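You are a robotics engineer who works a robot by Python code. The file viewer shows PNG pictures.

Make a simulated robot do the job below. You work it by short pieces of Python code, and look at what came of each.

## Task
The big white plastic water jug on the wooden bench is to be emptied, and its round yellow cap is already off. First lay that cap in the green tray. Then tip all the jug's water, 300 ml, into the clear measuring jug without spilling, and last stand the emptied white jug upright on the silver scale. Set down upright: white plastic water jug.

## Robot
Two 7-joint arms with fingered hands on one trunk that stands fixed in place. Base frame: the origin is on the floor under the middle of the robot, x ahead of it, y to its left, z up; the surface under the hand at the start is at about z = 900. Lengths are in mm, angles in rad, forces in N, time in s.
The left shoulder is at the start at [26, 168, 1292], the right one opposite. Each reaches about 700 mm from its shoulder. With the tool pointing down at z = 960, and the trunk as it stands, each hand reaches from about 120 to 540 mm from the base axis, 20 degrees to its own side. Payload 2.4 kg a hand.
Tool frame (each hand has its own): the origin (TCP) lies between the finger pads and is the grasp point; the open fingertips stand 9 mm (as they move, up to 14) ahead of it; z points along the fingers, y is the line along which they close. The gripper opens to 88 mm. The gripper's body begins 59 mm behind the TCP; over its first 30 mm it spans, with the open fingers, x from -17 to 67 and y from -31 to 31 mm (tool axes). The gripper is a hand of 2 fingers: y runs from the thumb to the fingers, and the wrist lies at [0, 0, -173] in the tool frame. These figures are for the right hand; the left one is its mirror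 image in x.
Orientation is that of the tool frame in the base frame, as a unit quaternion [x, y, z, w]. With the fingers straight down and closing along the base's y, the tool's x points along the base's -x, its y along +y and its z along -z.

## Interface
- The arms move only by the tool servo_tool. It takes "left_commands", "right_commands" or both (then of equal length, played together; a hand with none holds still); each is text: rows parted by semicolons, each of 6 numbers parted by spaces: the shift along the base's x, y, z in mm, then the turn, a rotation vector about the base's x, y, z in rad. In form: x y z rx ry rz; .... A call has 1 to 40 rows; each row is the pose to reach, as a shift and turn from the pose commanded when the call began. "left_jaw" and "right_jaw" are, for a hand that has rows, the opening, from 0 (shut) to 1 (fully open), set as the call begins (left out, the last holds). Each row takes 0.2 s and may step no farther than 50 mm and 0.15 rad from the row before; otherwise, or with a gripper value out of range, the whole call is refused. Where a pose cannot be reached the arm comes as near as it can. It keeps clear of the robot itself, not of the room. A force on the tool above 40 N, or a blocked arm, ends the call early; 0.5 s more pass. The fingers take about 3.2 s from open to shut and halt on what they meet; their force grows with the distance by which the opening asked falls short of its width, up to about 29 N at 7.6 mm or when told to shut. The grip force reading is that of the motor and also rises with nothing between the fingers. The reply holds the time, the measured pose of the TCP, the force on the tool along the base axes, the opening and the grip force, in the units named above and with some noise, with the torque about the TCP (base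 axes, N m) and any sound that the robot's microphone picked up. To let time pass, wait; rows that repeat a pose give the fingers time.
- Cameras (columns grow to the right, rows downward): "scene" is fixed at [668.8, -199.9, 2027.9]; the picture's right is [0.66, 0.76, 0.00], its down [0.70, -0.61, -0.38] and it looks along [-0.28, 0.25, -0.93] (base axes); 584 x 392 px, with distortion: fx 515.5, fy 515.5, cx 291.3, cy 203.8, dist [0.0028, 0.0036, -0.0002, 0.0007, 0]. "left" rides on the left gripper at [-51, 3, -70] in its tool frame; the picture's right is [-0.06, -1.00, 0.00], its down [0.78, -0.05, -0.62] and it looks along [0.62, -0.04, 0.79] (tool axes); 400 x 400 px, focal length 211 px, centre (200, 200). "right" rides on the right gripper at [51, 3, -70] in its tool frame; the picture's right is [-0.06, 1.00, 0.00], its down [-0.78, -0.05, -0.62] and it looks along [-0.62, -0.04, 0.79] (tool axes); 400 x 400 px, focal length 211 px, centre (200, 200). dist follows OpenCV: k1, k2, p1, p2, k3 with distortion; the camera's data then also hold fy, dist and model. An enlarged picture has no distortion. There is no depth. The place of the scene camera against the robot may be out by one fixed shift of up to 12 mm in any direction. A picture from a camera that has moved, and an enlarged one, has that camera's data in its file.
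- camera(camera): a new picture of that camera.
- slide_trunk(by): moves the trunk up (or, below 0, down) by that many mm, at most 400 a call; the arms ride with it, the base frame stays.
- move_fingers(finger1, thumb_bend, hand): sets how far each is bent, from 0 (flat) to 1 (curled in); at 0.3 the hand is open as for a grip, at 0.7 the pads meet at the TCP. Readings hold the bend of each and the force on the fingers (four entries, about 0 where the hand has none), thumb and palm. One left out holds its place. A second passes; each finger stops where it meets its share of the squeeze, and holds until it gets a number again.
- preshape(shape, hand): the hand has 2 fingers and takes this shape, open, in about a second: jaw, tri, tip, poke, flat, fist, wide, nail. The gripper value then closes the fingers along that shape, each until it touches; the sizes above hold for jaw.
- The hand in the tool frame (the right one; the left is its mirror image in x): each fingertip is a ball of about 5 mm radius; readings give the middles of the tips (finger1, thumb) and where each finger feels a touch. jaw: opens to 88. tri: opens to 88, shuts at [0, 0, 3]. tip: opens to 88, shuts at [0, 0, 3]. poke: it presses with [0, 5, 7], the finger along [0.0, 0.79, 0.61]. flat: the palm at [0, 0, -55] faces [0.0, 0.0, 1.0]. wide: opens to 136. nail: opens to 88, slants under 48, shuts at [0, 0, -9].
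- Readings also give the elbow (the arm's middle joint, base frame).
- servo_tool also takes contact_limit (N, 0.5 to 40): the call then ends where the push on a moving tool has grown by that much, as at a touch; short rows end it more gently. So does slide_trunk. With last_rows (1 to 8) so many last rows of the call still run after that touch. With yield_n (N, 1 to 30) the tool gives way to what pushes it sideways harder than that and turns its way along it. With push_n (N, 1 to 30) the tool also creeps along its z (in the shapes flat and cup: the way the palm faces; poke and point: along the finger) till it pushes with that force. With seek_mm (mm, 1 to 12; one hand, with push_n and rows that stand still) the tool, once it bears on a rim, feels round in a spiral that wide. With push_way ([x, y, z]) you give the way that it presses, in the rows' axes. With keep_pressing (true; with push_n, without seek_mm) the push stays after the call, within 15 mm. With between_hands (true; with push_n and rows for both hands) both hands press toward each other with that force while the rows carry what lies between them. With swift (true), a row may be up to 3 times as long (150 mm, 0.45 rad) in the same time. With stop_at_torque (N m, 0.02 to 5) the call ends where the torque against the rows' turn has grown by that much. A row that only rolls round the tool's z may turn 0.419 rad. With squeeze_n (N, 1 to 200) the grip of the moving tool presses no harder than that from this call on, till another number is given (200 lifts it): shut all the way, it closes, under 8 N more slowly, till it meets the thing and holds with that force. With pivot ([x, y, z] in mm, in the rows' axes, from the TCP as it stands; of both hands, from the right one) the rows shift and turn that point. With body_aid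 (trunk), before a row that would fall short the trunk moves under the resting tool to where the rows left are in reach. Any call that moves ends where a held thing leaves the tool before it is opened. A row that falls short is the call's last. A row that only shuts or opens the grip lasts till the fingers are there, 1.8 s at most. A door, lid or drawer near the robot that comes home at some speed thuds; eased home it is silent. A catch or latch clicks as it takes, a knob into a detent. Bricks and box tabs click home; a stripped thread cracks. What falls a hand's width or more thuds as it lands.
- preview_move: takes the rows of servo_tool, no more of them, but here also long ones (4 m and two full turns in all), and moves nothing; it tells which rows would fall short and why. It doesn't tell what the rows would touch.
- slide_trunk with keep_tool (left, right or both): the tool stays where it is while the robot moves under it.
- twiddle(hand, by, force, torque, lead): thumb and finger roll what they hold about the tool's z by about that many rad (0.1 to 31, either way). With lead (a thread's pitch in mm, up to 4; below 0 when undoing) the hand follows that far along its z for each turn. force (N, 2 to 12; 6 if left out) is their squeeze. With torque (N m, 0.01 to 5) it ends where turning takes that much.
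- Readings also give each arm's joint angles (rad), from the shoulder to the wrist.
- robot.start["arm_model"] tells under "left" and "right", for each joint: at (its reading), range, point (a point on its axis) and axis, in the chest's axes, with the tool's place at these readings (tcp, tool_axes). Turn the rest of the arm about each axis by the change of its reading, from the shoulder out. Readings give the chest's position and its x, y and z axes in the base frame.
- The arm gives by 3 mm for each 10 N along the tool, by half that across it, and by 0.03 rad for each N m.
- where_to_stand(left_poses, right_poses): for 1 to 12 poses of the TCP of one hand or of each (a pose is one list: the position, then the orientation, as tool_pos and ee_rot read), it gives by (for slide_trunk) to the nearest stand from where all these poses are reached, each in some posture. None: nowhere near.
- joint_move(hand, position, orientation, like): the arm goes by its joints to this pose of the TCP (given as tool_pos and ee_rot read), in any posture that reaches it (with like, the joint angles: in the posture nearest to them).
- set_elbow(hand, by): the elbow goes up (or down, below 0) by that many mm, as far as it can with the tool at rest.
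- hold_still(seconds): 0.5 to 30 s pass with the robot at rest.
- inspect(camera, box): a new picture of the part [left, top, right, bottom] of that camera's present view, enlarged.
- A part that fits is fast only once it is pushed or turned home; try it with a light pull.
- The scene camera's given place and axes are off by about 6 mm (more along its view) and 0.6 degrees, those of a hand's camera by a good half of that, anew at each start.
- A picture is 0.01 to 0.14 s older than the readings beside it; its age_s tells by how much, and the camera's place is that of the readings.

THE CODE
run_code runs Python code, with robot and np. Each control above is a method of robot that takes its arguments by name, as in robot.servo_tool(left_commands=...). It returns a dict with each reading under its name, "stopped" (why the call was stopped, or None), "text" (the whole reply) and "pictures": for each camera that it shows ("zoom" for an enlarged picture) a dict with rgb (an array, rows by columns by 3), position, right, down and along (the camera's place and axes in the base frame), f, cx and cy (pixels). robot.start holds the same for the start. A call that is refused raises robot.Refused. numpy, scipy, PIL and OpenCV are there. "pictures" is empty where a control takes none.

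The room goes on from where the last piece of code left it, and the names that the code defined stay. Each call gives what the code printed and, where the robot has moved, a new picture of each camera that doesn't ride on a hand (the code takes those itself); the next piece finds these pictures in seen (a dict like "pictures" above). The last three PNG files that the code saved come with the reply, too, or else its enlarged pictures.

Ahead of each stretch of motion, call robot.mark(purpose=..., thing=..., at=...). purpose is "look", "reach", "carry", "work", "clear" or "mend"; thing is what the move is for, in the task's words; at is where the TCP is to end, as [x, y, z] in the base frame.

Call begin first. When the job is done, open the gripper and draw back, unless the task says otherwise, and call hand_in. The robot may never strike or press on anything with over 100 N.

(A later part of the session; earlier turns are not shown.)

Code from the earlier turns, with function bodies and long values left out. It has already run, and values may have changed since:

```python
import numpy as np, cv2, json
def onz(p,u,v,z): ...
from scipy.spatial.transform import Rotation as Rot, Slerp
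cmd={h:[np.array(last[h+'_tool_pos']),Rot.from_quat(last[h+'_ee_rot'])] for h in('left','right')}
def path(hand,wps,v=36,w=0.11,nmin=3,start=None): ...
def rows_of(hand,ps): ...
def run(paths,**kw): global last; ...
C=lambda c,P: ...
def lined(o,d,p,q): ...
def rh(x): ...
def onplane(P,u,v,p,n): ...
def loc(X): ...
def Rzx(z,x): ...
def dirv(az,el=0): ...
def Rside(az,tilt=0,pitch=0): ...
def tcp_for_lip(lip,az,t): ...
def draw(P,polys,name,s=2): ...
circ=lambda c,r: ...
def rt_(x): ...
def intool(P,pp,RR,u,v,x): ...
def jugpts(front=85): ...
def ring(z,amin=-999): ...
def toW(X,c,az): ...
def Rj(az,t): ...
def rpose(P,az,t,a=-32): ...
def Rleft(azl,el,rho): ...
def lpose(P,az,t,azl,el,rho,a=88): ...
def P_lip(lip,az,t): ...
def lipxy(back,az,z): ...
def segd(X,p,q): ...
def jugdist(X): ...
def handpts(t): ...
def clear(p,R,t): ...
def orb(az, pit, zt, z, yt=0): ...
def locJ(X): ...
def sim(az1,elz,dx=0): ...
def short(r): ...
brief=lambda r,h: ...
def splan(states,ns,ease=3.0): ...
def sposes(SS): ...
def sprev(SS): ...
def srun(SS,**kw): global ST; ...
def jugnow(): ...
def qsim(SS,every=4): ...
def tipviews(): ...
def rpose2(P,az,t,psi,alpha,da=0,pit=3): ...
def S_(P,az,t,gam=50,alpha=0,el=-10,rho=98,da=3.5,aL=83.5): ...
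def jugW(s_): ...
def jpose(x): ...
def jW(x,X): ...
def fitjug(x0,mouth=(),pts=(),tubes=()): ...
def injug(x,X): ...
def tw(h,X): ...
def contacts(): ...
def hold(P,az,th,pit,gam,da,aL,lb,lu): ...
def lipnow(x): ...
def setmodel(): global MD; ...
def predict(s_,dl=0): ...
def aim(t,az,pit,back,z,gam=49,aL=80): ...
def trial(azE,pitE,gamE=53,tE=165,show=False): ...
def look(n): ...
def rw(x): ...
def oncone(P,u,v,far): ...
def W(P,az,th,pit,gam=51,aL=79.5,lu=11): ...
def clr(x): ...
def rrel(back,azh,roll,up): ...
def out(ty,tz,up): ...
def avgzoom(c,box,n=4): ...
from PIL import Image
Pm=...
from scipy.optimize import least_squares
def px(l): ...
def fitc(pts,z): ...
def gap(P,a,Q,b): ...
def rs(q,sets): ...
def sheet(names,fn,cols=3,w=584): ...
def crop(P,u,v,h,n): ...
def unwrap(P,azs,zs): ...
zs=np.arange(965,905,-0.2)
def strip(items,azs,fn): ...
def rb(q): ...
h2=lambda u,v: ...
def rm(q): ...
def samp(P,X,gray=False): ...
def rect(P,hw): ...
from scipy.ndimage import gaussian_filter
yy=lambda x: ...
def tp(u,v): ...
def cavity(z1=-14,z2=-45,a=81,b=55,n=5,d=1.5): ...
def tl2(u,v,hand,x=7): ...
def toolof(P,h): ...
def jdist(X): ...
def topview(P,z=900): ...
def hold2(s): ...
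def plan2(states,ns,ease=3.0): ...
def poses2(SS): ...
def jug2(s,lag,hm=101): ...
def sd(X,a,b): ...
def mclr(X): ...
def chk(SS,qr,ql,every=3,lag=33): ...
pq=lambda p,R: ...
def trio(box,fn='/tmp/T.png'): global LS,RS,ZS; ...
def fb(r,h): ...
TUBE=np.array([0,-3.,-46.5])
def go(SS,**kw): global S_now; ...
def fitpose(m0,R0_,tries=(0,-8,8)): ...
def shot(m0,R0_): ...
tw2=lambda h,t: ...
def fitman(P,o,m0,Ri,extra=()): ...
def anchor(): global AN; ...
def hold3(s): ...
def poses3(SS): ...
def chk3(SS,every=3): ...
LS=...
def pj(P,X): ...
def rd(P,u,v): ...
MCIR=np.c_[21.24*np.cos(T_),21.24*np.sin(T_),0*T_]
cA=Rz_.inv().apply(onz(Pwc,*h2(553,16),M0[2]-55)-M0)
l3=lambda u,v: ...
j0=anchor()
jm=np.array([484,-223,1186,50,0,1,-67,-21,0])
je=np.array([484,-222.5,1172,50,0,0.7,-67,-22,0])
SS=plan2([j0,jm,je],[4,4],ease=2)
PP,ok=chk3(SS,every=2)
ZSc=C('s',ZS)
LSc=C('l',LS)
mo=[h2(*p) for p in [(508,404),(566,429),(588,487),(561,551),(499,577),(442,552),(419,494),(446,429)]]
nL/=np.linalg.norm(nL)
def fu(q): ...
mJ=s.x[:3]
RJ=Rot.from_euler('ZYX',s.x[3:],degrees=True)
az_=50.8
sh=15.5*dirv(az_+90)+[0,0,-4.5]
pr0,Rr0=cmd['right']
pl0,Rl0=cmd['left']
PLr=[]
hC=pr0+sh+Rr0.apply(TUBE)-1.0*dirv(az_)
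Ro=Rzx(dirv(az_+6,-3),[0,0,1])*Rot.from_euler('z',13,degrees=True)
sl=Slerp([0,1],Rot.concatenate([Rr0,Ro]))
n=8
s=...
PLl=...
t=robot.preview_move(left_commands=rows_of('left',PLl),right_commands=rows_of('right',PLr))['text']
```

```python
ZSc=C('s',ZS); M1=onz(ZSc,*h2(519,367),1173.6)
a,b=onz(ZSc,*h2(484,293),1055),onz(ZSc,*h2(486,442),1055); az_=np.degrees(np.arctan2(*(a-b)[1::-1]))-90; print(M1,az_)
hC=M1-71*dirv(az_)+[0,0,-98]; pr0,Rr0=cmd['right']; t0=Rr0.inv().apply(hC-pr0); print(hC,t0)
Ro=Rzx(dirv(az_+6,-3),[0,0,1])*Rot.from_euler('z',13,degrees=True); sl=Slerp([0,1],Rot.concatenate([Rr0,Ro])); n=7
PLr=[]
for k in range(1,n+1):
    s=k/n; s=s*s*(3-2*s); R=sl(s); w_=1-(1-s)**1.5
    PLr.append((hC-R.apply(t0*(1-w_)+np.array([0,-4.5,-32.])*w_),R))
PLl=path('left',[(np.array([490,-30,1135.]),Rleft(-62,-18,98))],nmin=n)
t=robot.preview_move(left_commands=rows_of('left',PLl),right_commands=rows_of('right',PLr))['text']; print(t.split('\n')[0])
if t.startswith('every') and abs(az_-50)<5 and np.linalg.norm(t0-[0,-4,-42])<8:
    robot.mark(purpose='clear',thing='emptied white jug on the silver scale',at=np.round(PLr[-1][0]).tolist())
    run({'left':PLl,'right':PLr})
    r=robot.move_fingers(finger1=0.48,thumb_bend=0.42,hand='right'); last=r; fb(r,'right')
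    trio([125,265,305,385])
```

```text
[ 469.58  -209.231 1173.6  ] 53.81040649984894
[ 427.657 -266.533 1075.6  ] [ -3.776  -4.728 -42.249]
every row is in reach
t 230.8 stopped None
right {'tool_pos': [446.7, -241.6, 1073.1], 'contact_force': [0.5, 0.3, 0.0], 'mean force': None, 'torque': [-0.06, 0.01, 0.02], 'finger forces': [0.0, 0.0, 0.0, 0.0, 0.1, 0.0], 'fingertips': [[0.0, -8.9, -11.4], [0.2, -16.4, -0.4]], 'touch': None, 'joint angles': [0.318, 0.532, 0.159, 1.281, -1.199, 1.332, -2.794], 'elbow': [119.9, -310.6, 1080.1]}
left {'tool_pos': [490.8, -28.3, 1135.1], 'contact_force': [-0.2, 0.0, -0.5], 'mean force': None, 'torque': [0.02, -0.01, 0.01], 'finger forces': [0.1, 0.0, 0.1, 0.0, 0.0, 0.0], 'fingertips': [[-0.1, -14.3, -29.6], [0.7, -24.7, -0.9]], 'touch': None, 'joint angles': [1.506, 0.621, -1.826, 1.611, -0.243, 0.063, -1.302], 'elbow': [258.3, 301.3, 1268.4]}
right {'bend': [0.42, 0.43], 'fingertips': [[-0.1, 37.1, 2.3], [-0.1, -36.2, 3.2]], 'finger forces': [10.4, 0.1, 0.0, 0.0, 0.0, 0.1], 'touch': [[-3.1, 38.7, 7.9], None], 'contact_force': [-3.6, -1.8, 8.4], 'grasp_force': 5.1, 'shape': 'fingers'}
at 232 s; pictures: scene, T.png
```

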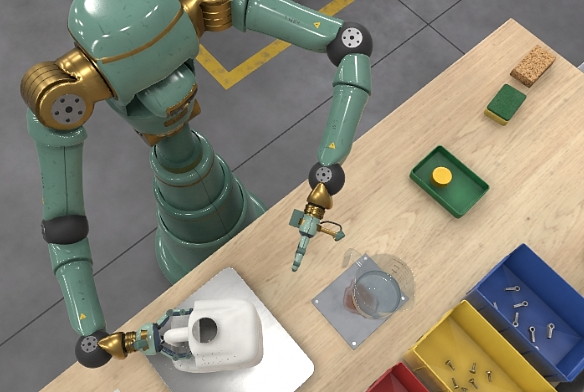

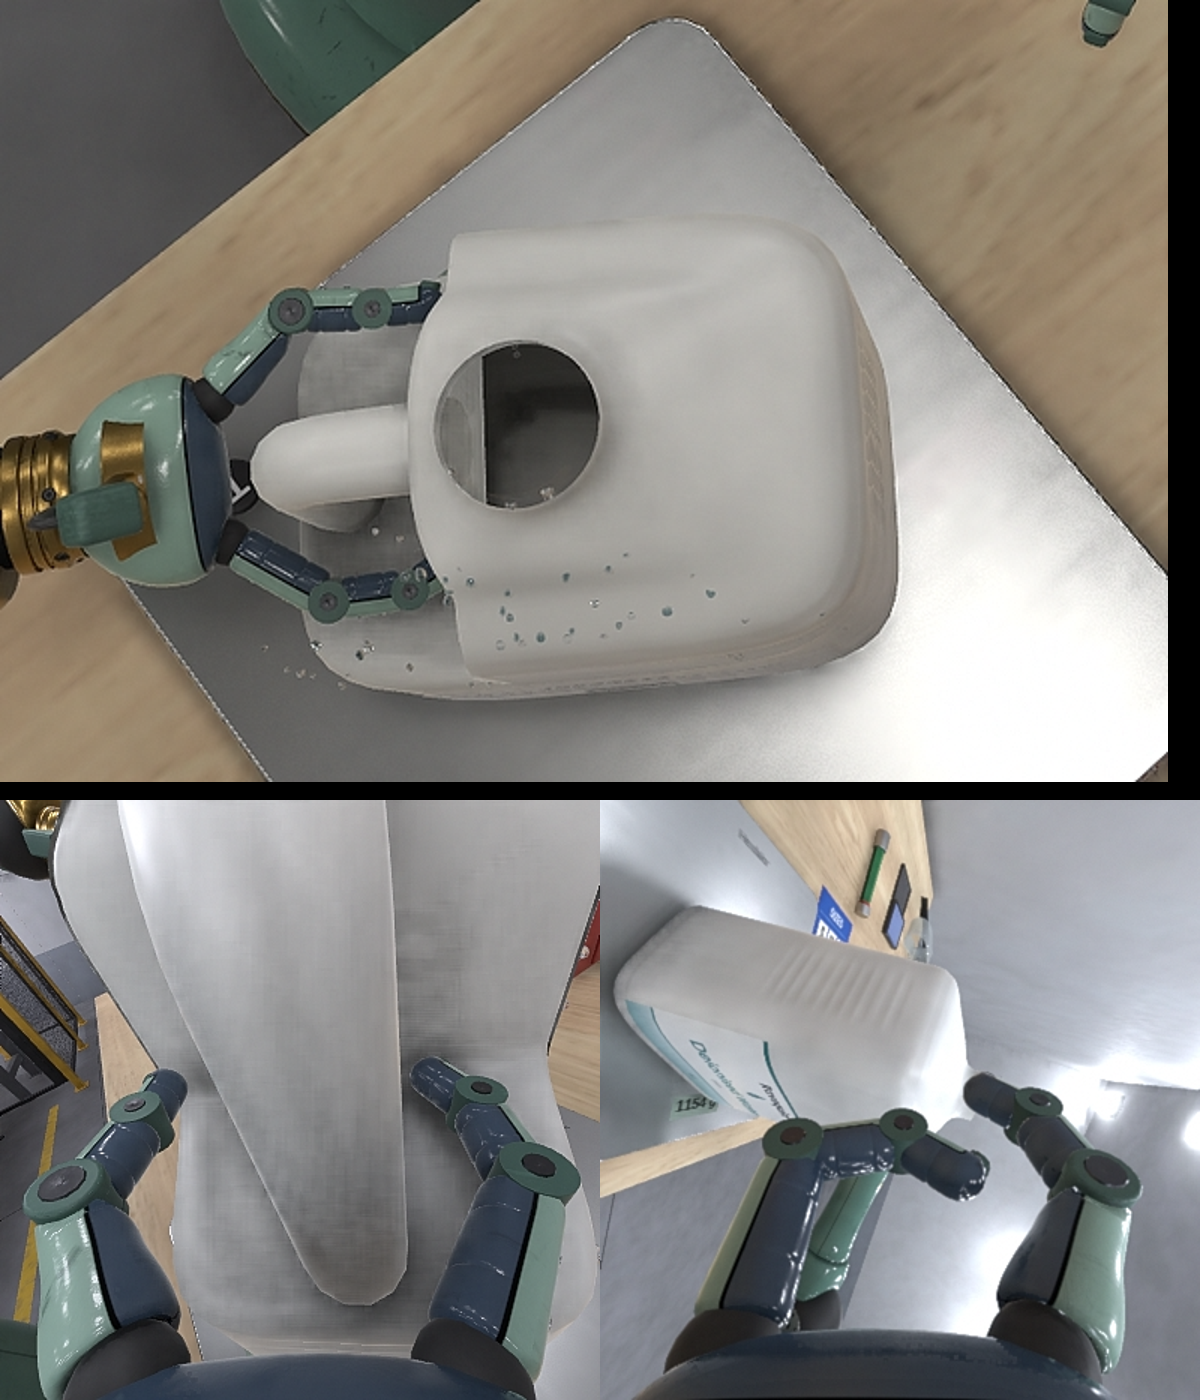

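```python
pr0,Rr0=cmd['right']; lf=dirv(az_+90); bk=-dirv(az_+4); up=np.array([0,0,1.])
PLr=[(pr0+a*lf+b*up+c*bk,Rr0) for a,b,c in ((2,0.7,0.3),(4.5,1.5,0.8),(7,3,1.5),(8,5,3.5),(8,8,9))]
Re=Rzx(dirv(az_+8,-7),[0,0,1])*Rot.from_euler('z',13,degrees=True)
PLr+=path('right',[(pr0+5*lf+16*up+58*bk,Rr0),(pr0-8*lf+50*up+140*bk,Re)],nmin=8,start=PLr[-1])
PLl=path('left',[(np.array([445,25,1170.]),Rleft(-60,-14,98))],nmin=len(PLr))
print([np.round(R.inv().apply(hC-p)).tolist() for p,R in PLr])
t=robot.preview_move(left_commands=rows_of('left',PLl),right_commands=rows_of('right',PLr))['text']; print(t.split('\n')[0])
if t.startswith('every'):
    robot.mark(purpose='clear',thing='emptied white jug on the silver scale',at=np.round(PLr[-1][0]).tolist())
    run({'left':PLl,'right':PLr})
    trio([110,255,320,392])
```

```text
[[-0.0, -2.0, -32.0], [-0.0, 0.0, -32.0], [-1.0, 3.0, -31.0], [-3.0, 4.0, -29.0], [-6.0, 5.0, -23.0], [-6.0, 5.0, -19.0], [-7.0, 5.0, -5.0], [-10.0, 5.0, 19.0], [-15.0, 5.0, 46.0], [-21.0, 5.0, 73.0], [-28.0, 4.0, 96.0], [-32.0, 4.0, 109.0], [-34.0, 4.0, 114.0]]
every row is in reach
t 235.2 stopped None
right {'tool_pos': [378.8, -364.9, 1121.0], 'contact_force': [-0.6, -0.2, 0.6], 'mean force': None, 'torque': [0.01, 0.0, -0.02], 'finger forces': [0.1, 0.0, 0.0, 0.1, 0.0, 0.0], 'fingertips': [[-0.1, 42.1, 4.6], [-0.1, -36.2, 3.2]], 'touch': None, 'joint angles': [0.225, 0.831, 0.354, 1.18, -1.019, 1.618, -2.766], 'elbow': [85.7, -375.4, 1128.3]}
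left {'tool_pos': [442.9, 26.3, 1170.1], 'contact_force': [-0.8, 0.1, -0.9], 'mean force': None, 'torque': [0.03, 0.04, 0.0], 'finger forces': [0.1, 0.0, 0.0, 0.0, 0.0, 0.0], 'fingertips': [[-0.1, -14.3, -29.6], [0.7, -24.7, -0.9]], 'touch': None, 'joint angles': [1.543, 0.92, -1.805, 1.941, -0.264, 0.0, -1.304], 'elbow': [208.9, 364.5, 1277.7]}
at 235 s; pictures: scene, T.png
```

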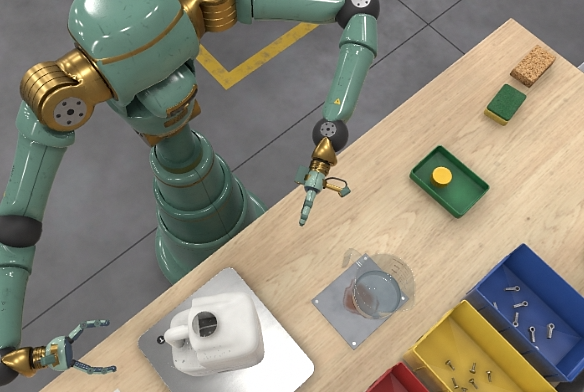

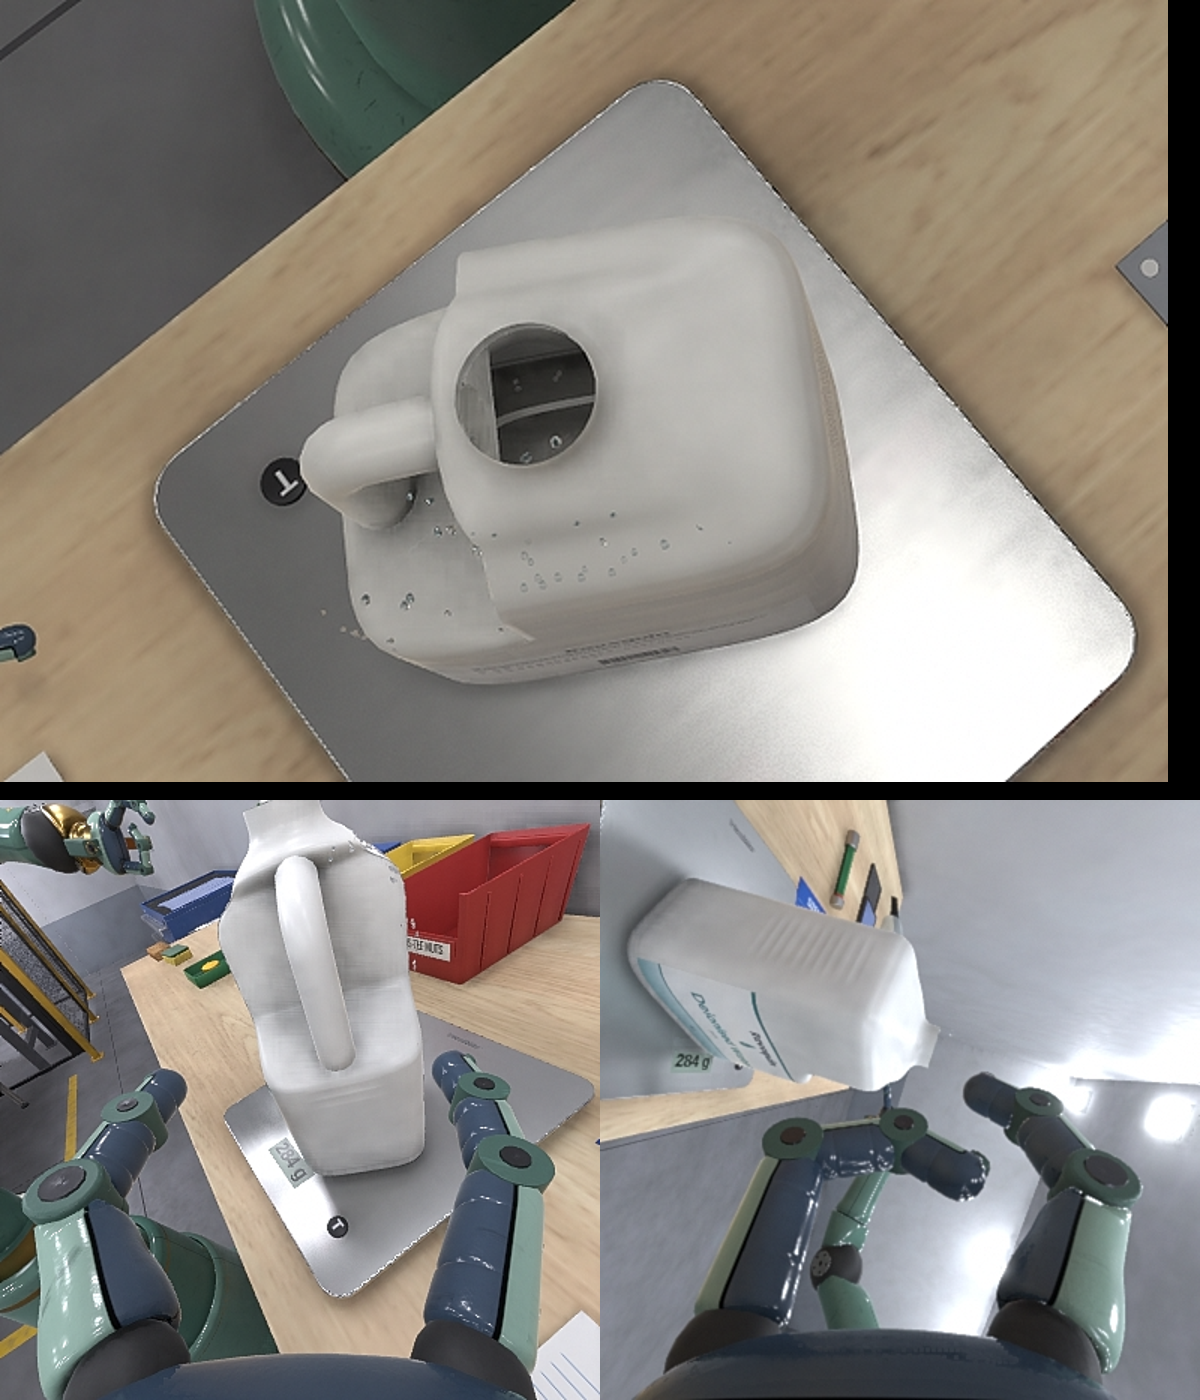

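```python
robot.mark(purpose='clear',thing='emptied white jug on the silver scale',at=[445,25,1170])
r=robot.preshape(shape='jaw',hand='left'); r=robot.preshape(shape='jaw',hand='right'); last=r
print({k:r[k] for k in('left_gripper_width','right_gripper_width','left_tool_pos','right_tool_pos')})
ims=[]
for i in range(4):
    Pn=robot.inspect(camera='scene',box=[345,253,415,323])['pictures']['zoom']; ims.append(Pn['rgb'].astype(float))
Image.fromarray(np.hstack([Pm['rgb'],np.mean(ims,0).astype(np.uint8)])).resize((1752,586),Image.BICUBIC).save('/tmp/E1.png')
Image.fromarray(robot.inspect(camera='scene',box=[130,100,560,392])['pictures']['zoom']['rgb']).resize((1460,978),Image.BICUBIC).save('/tmp/E2.png')
Image.fromarray(np.hstack([robot.inspect(camera='left',box=[0,20,240,260])['pictures']['zoom']['rgb'],robot.camera(camera='right')['pictures']['right']['rgb']])).resize((1600,800),Image.BICUBIC).save('/tmp/E3.png')
for n,P in(('before',Pm),('now',Pn)):
    g_=unwrap(C('s',P),np.arange(60,71,0.25),zs)[...,0].mean(1); print(n,'edge z',zs[np.argmin(np.gradient(gaussian_filter(g_,3)))])
```

```text
{'left_gripper_width': 87.6, 'right_gripper_width': 86.6, 'left_tool_pos': [443.0, 26.3, 1170.0], 'right_tool_pos': [379.0, -364.7, 1120.7]}
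before edge z 944.9999999999955
now edge z 947.599999999996
at 237 s; pictures: scene, E1.png, E2.png, E3.png
```

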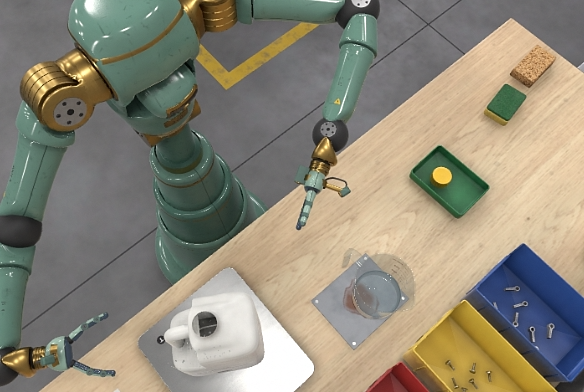

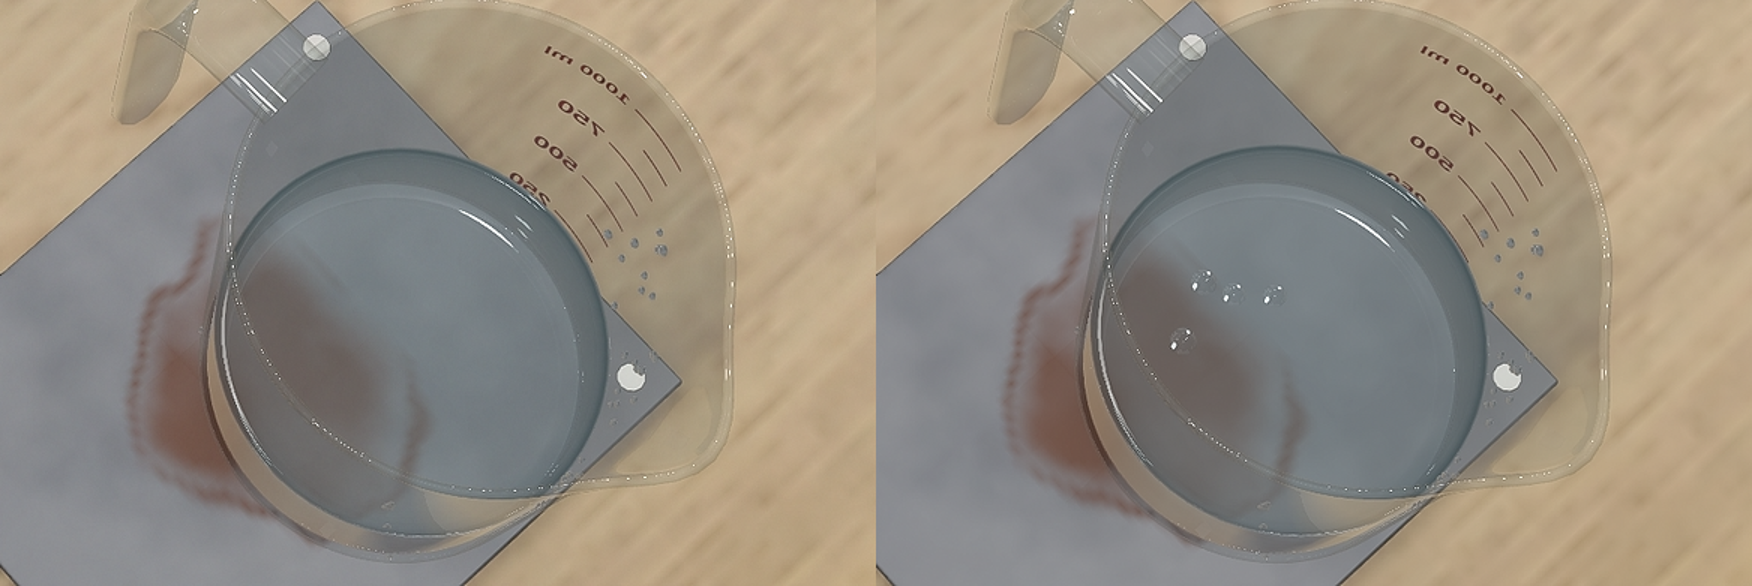

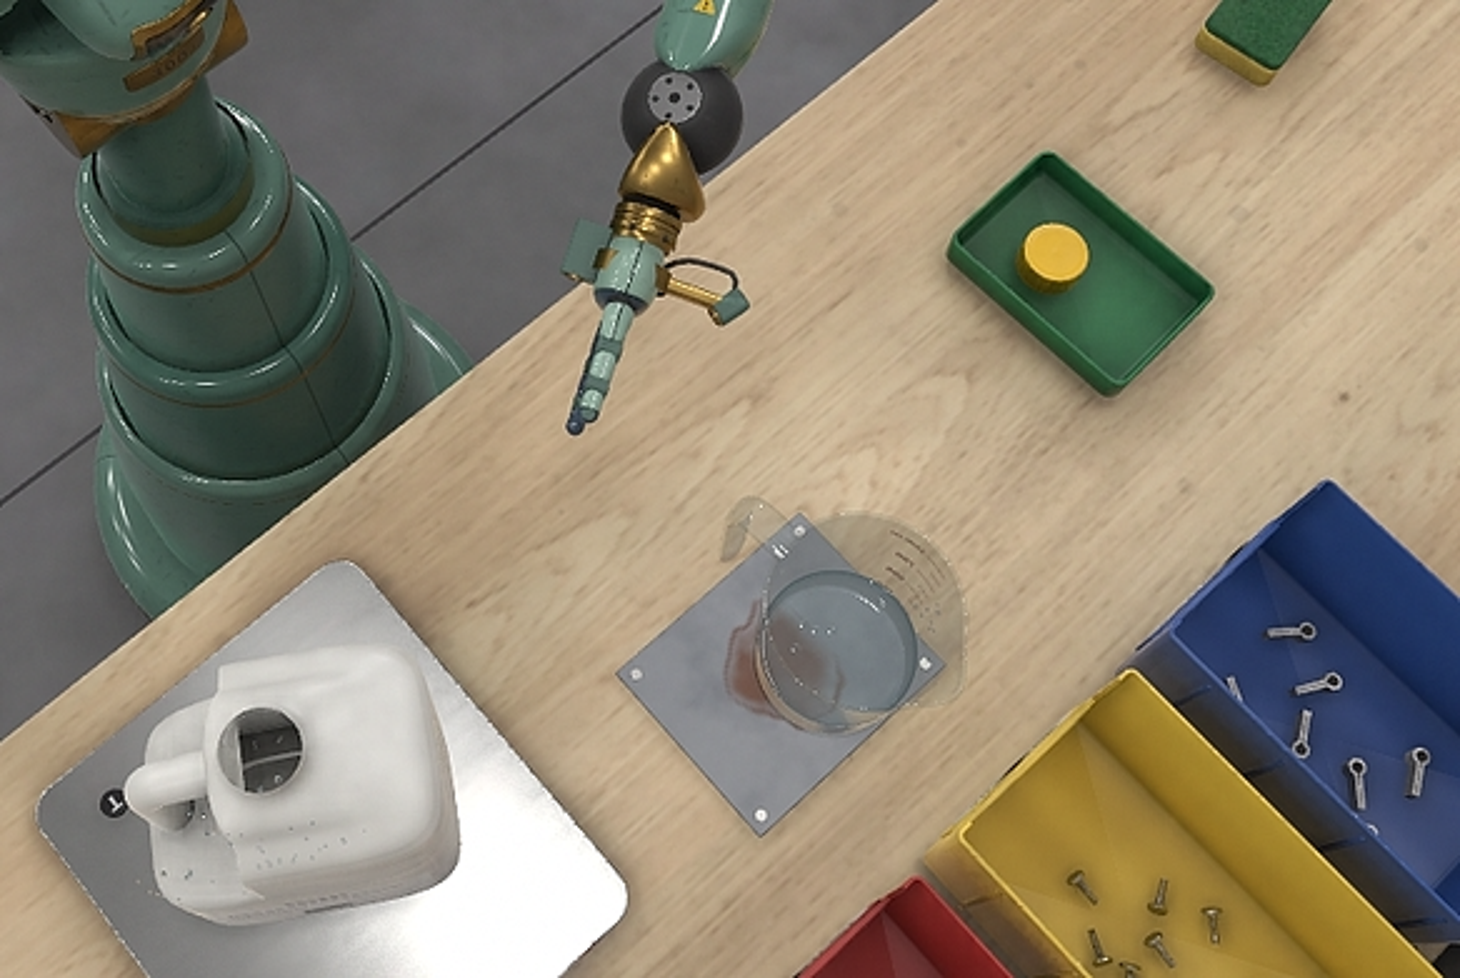

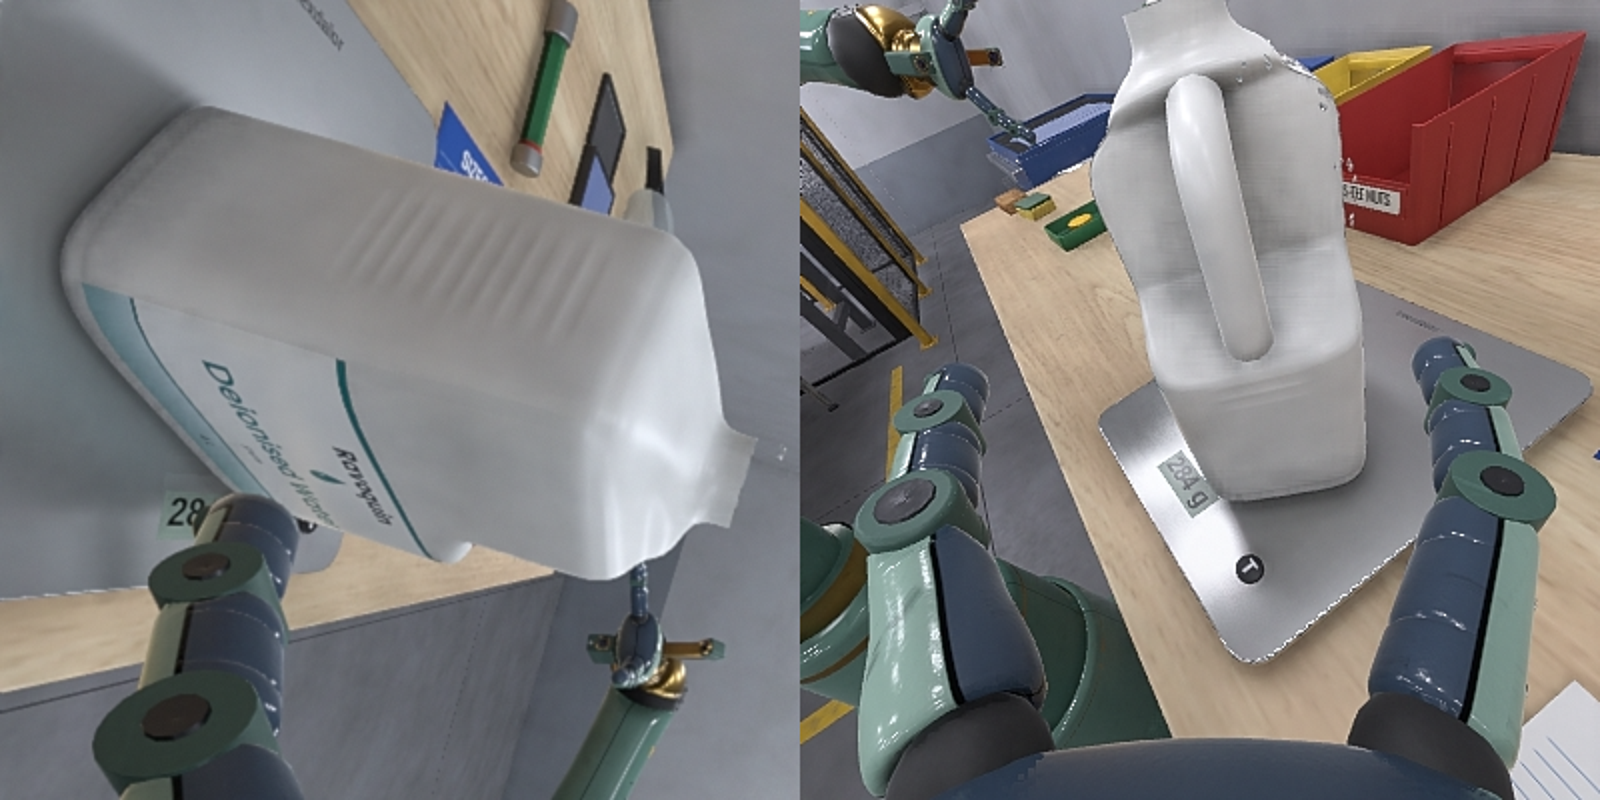

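Request:
hand_in()

```text
Handed in.
```

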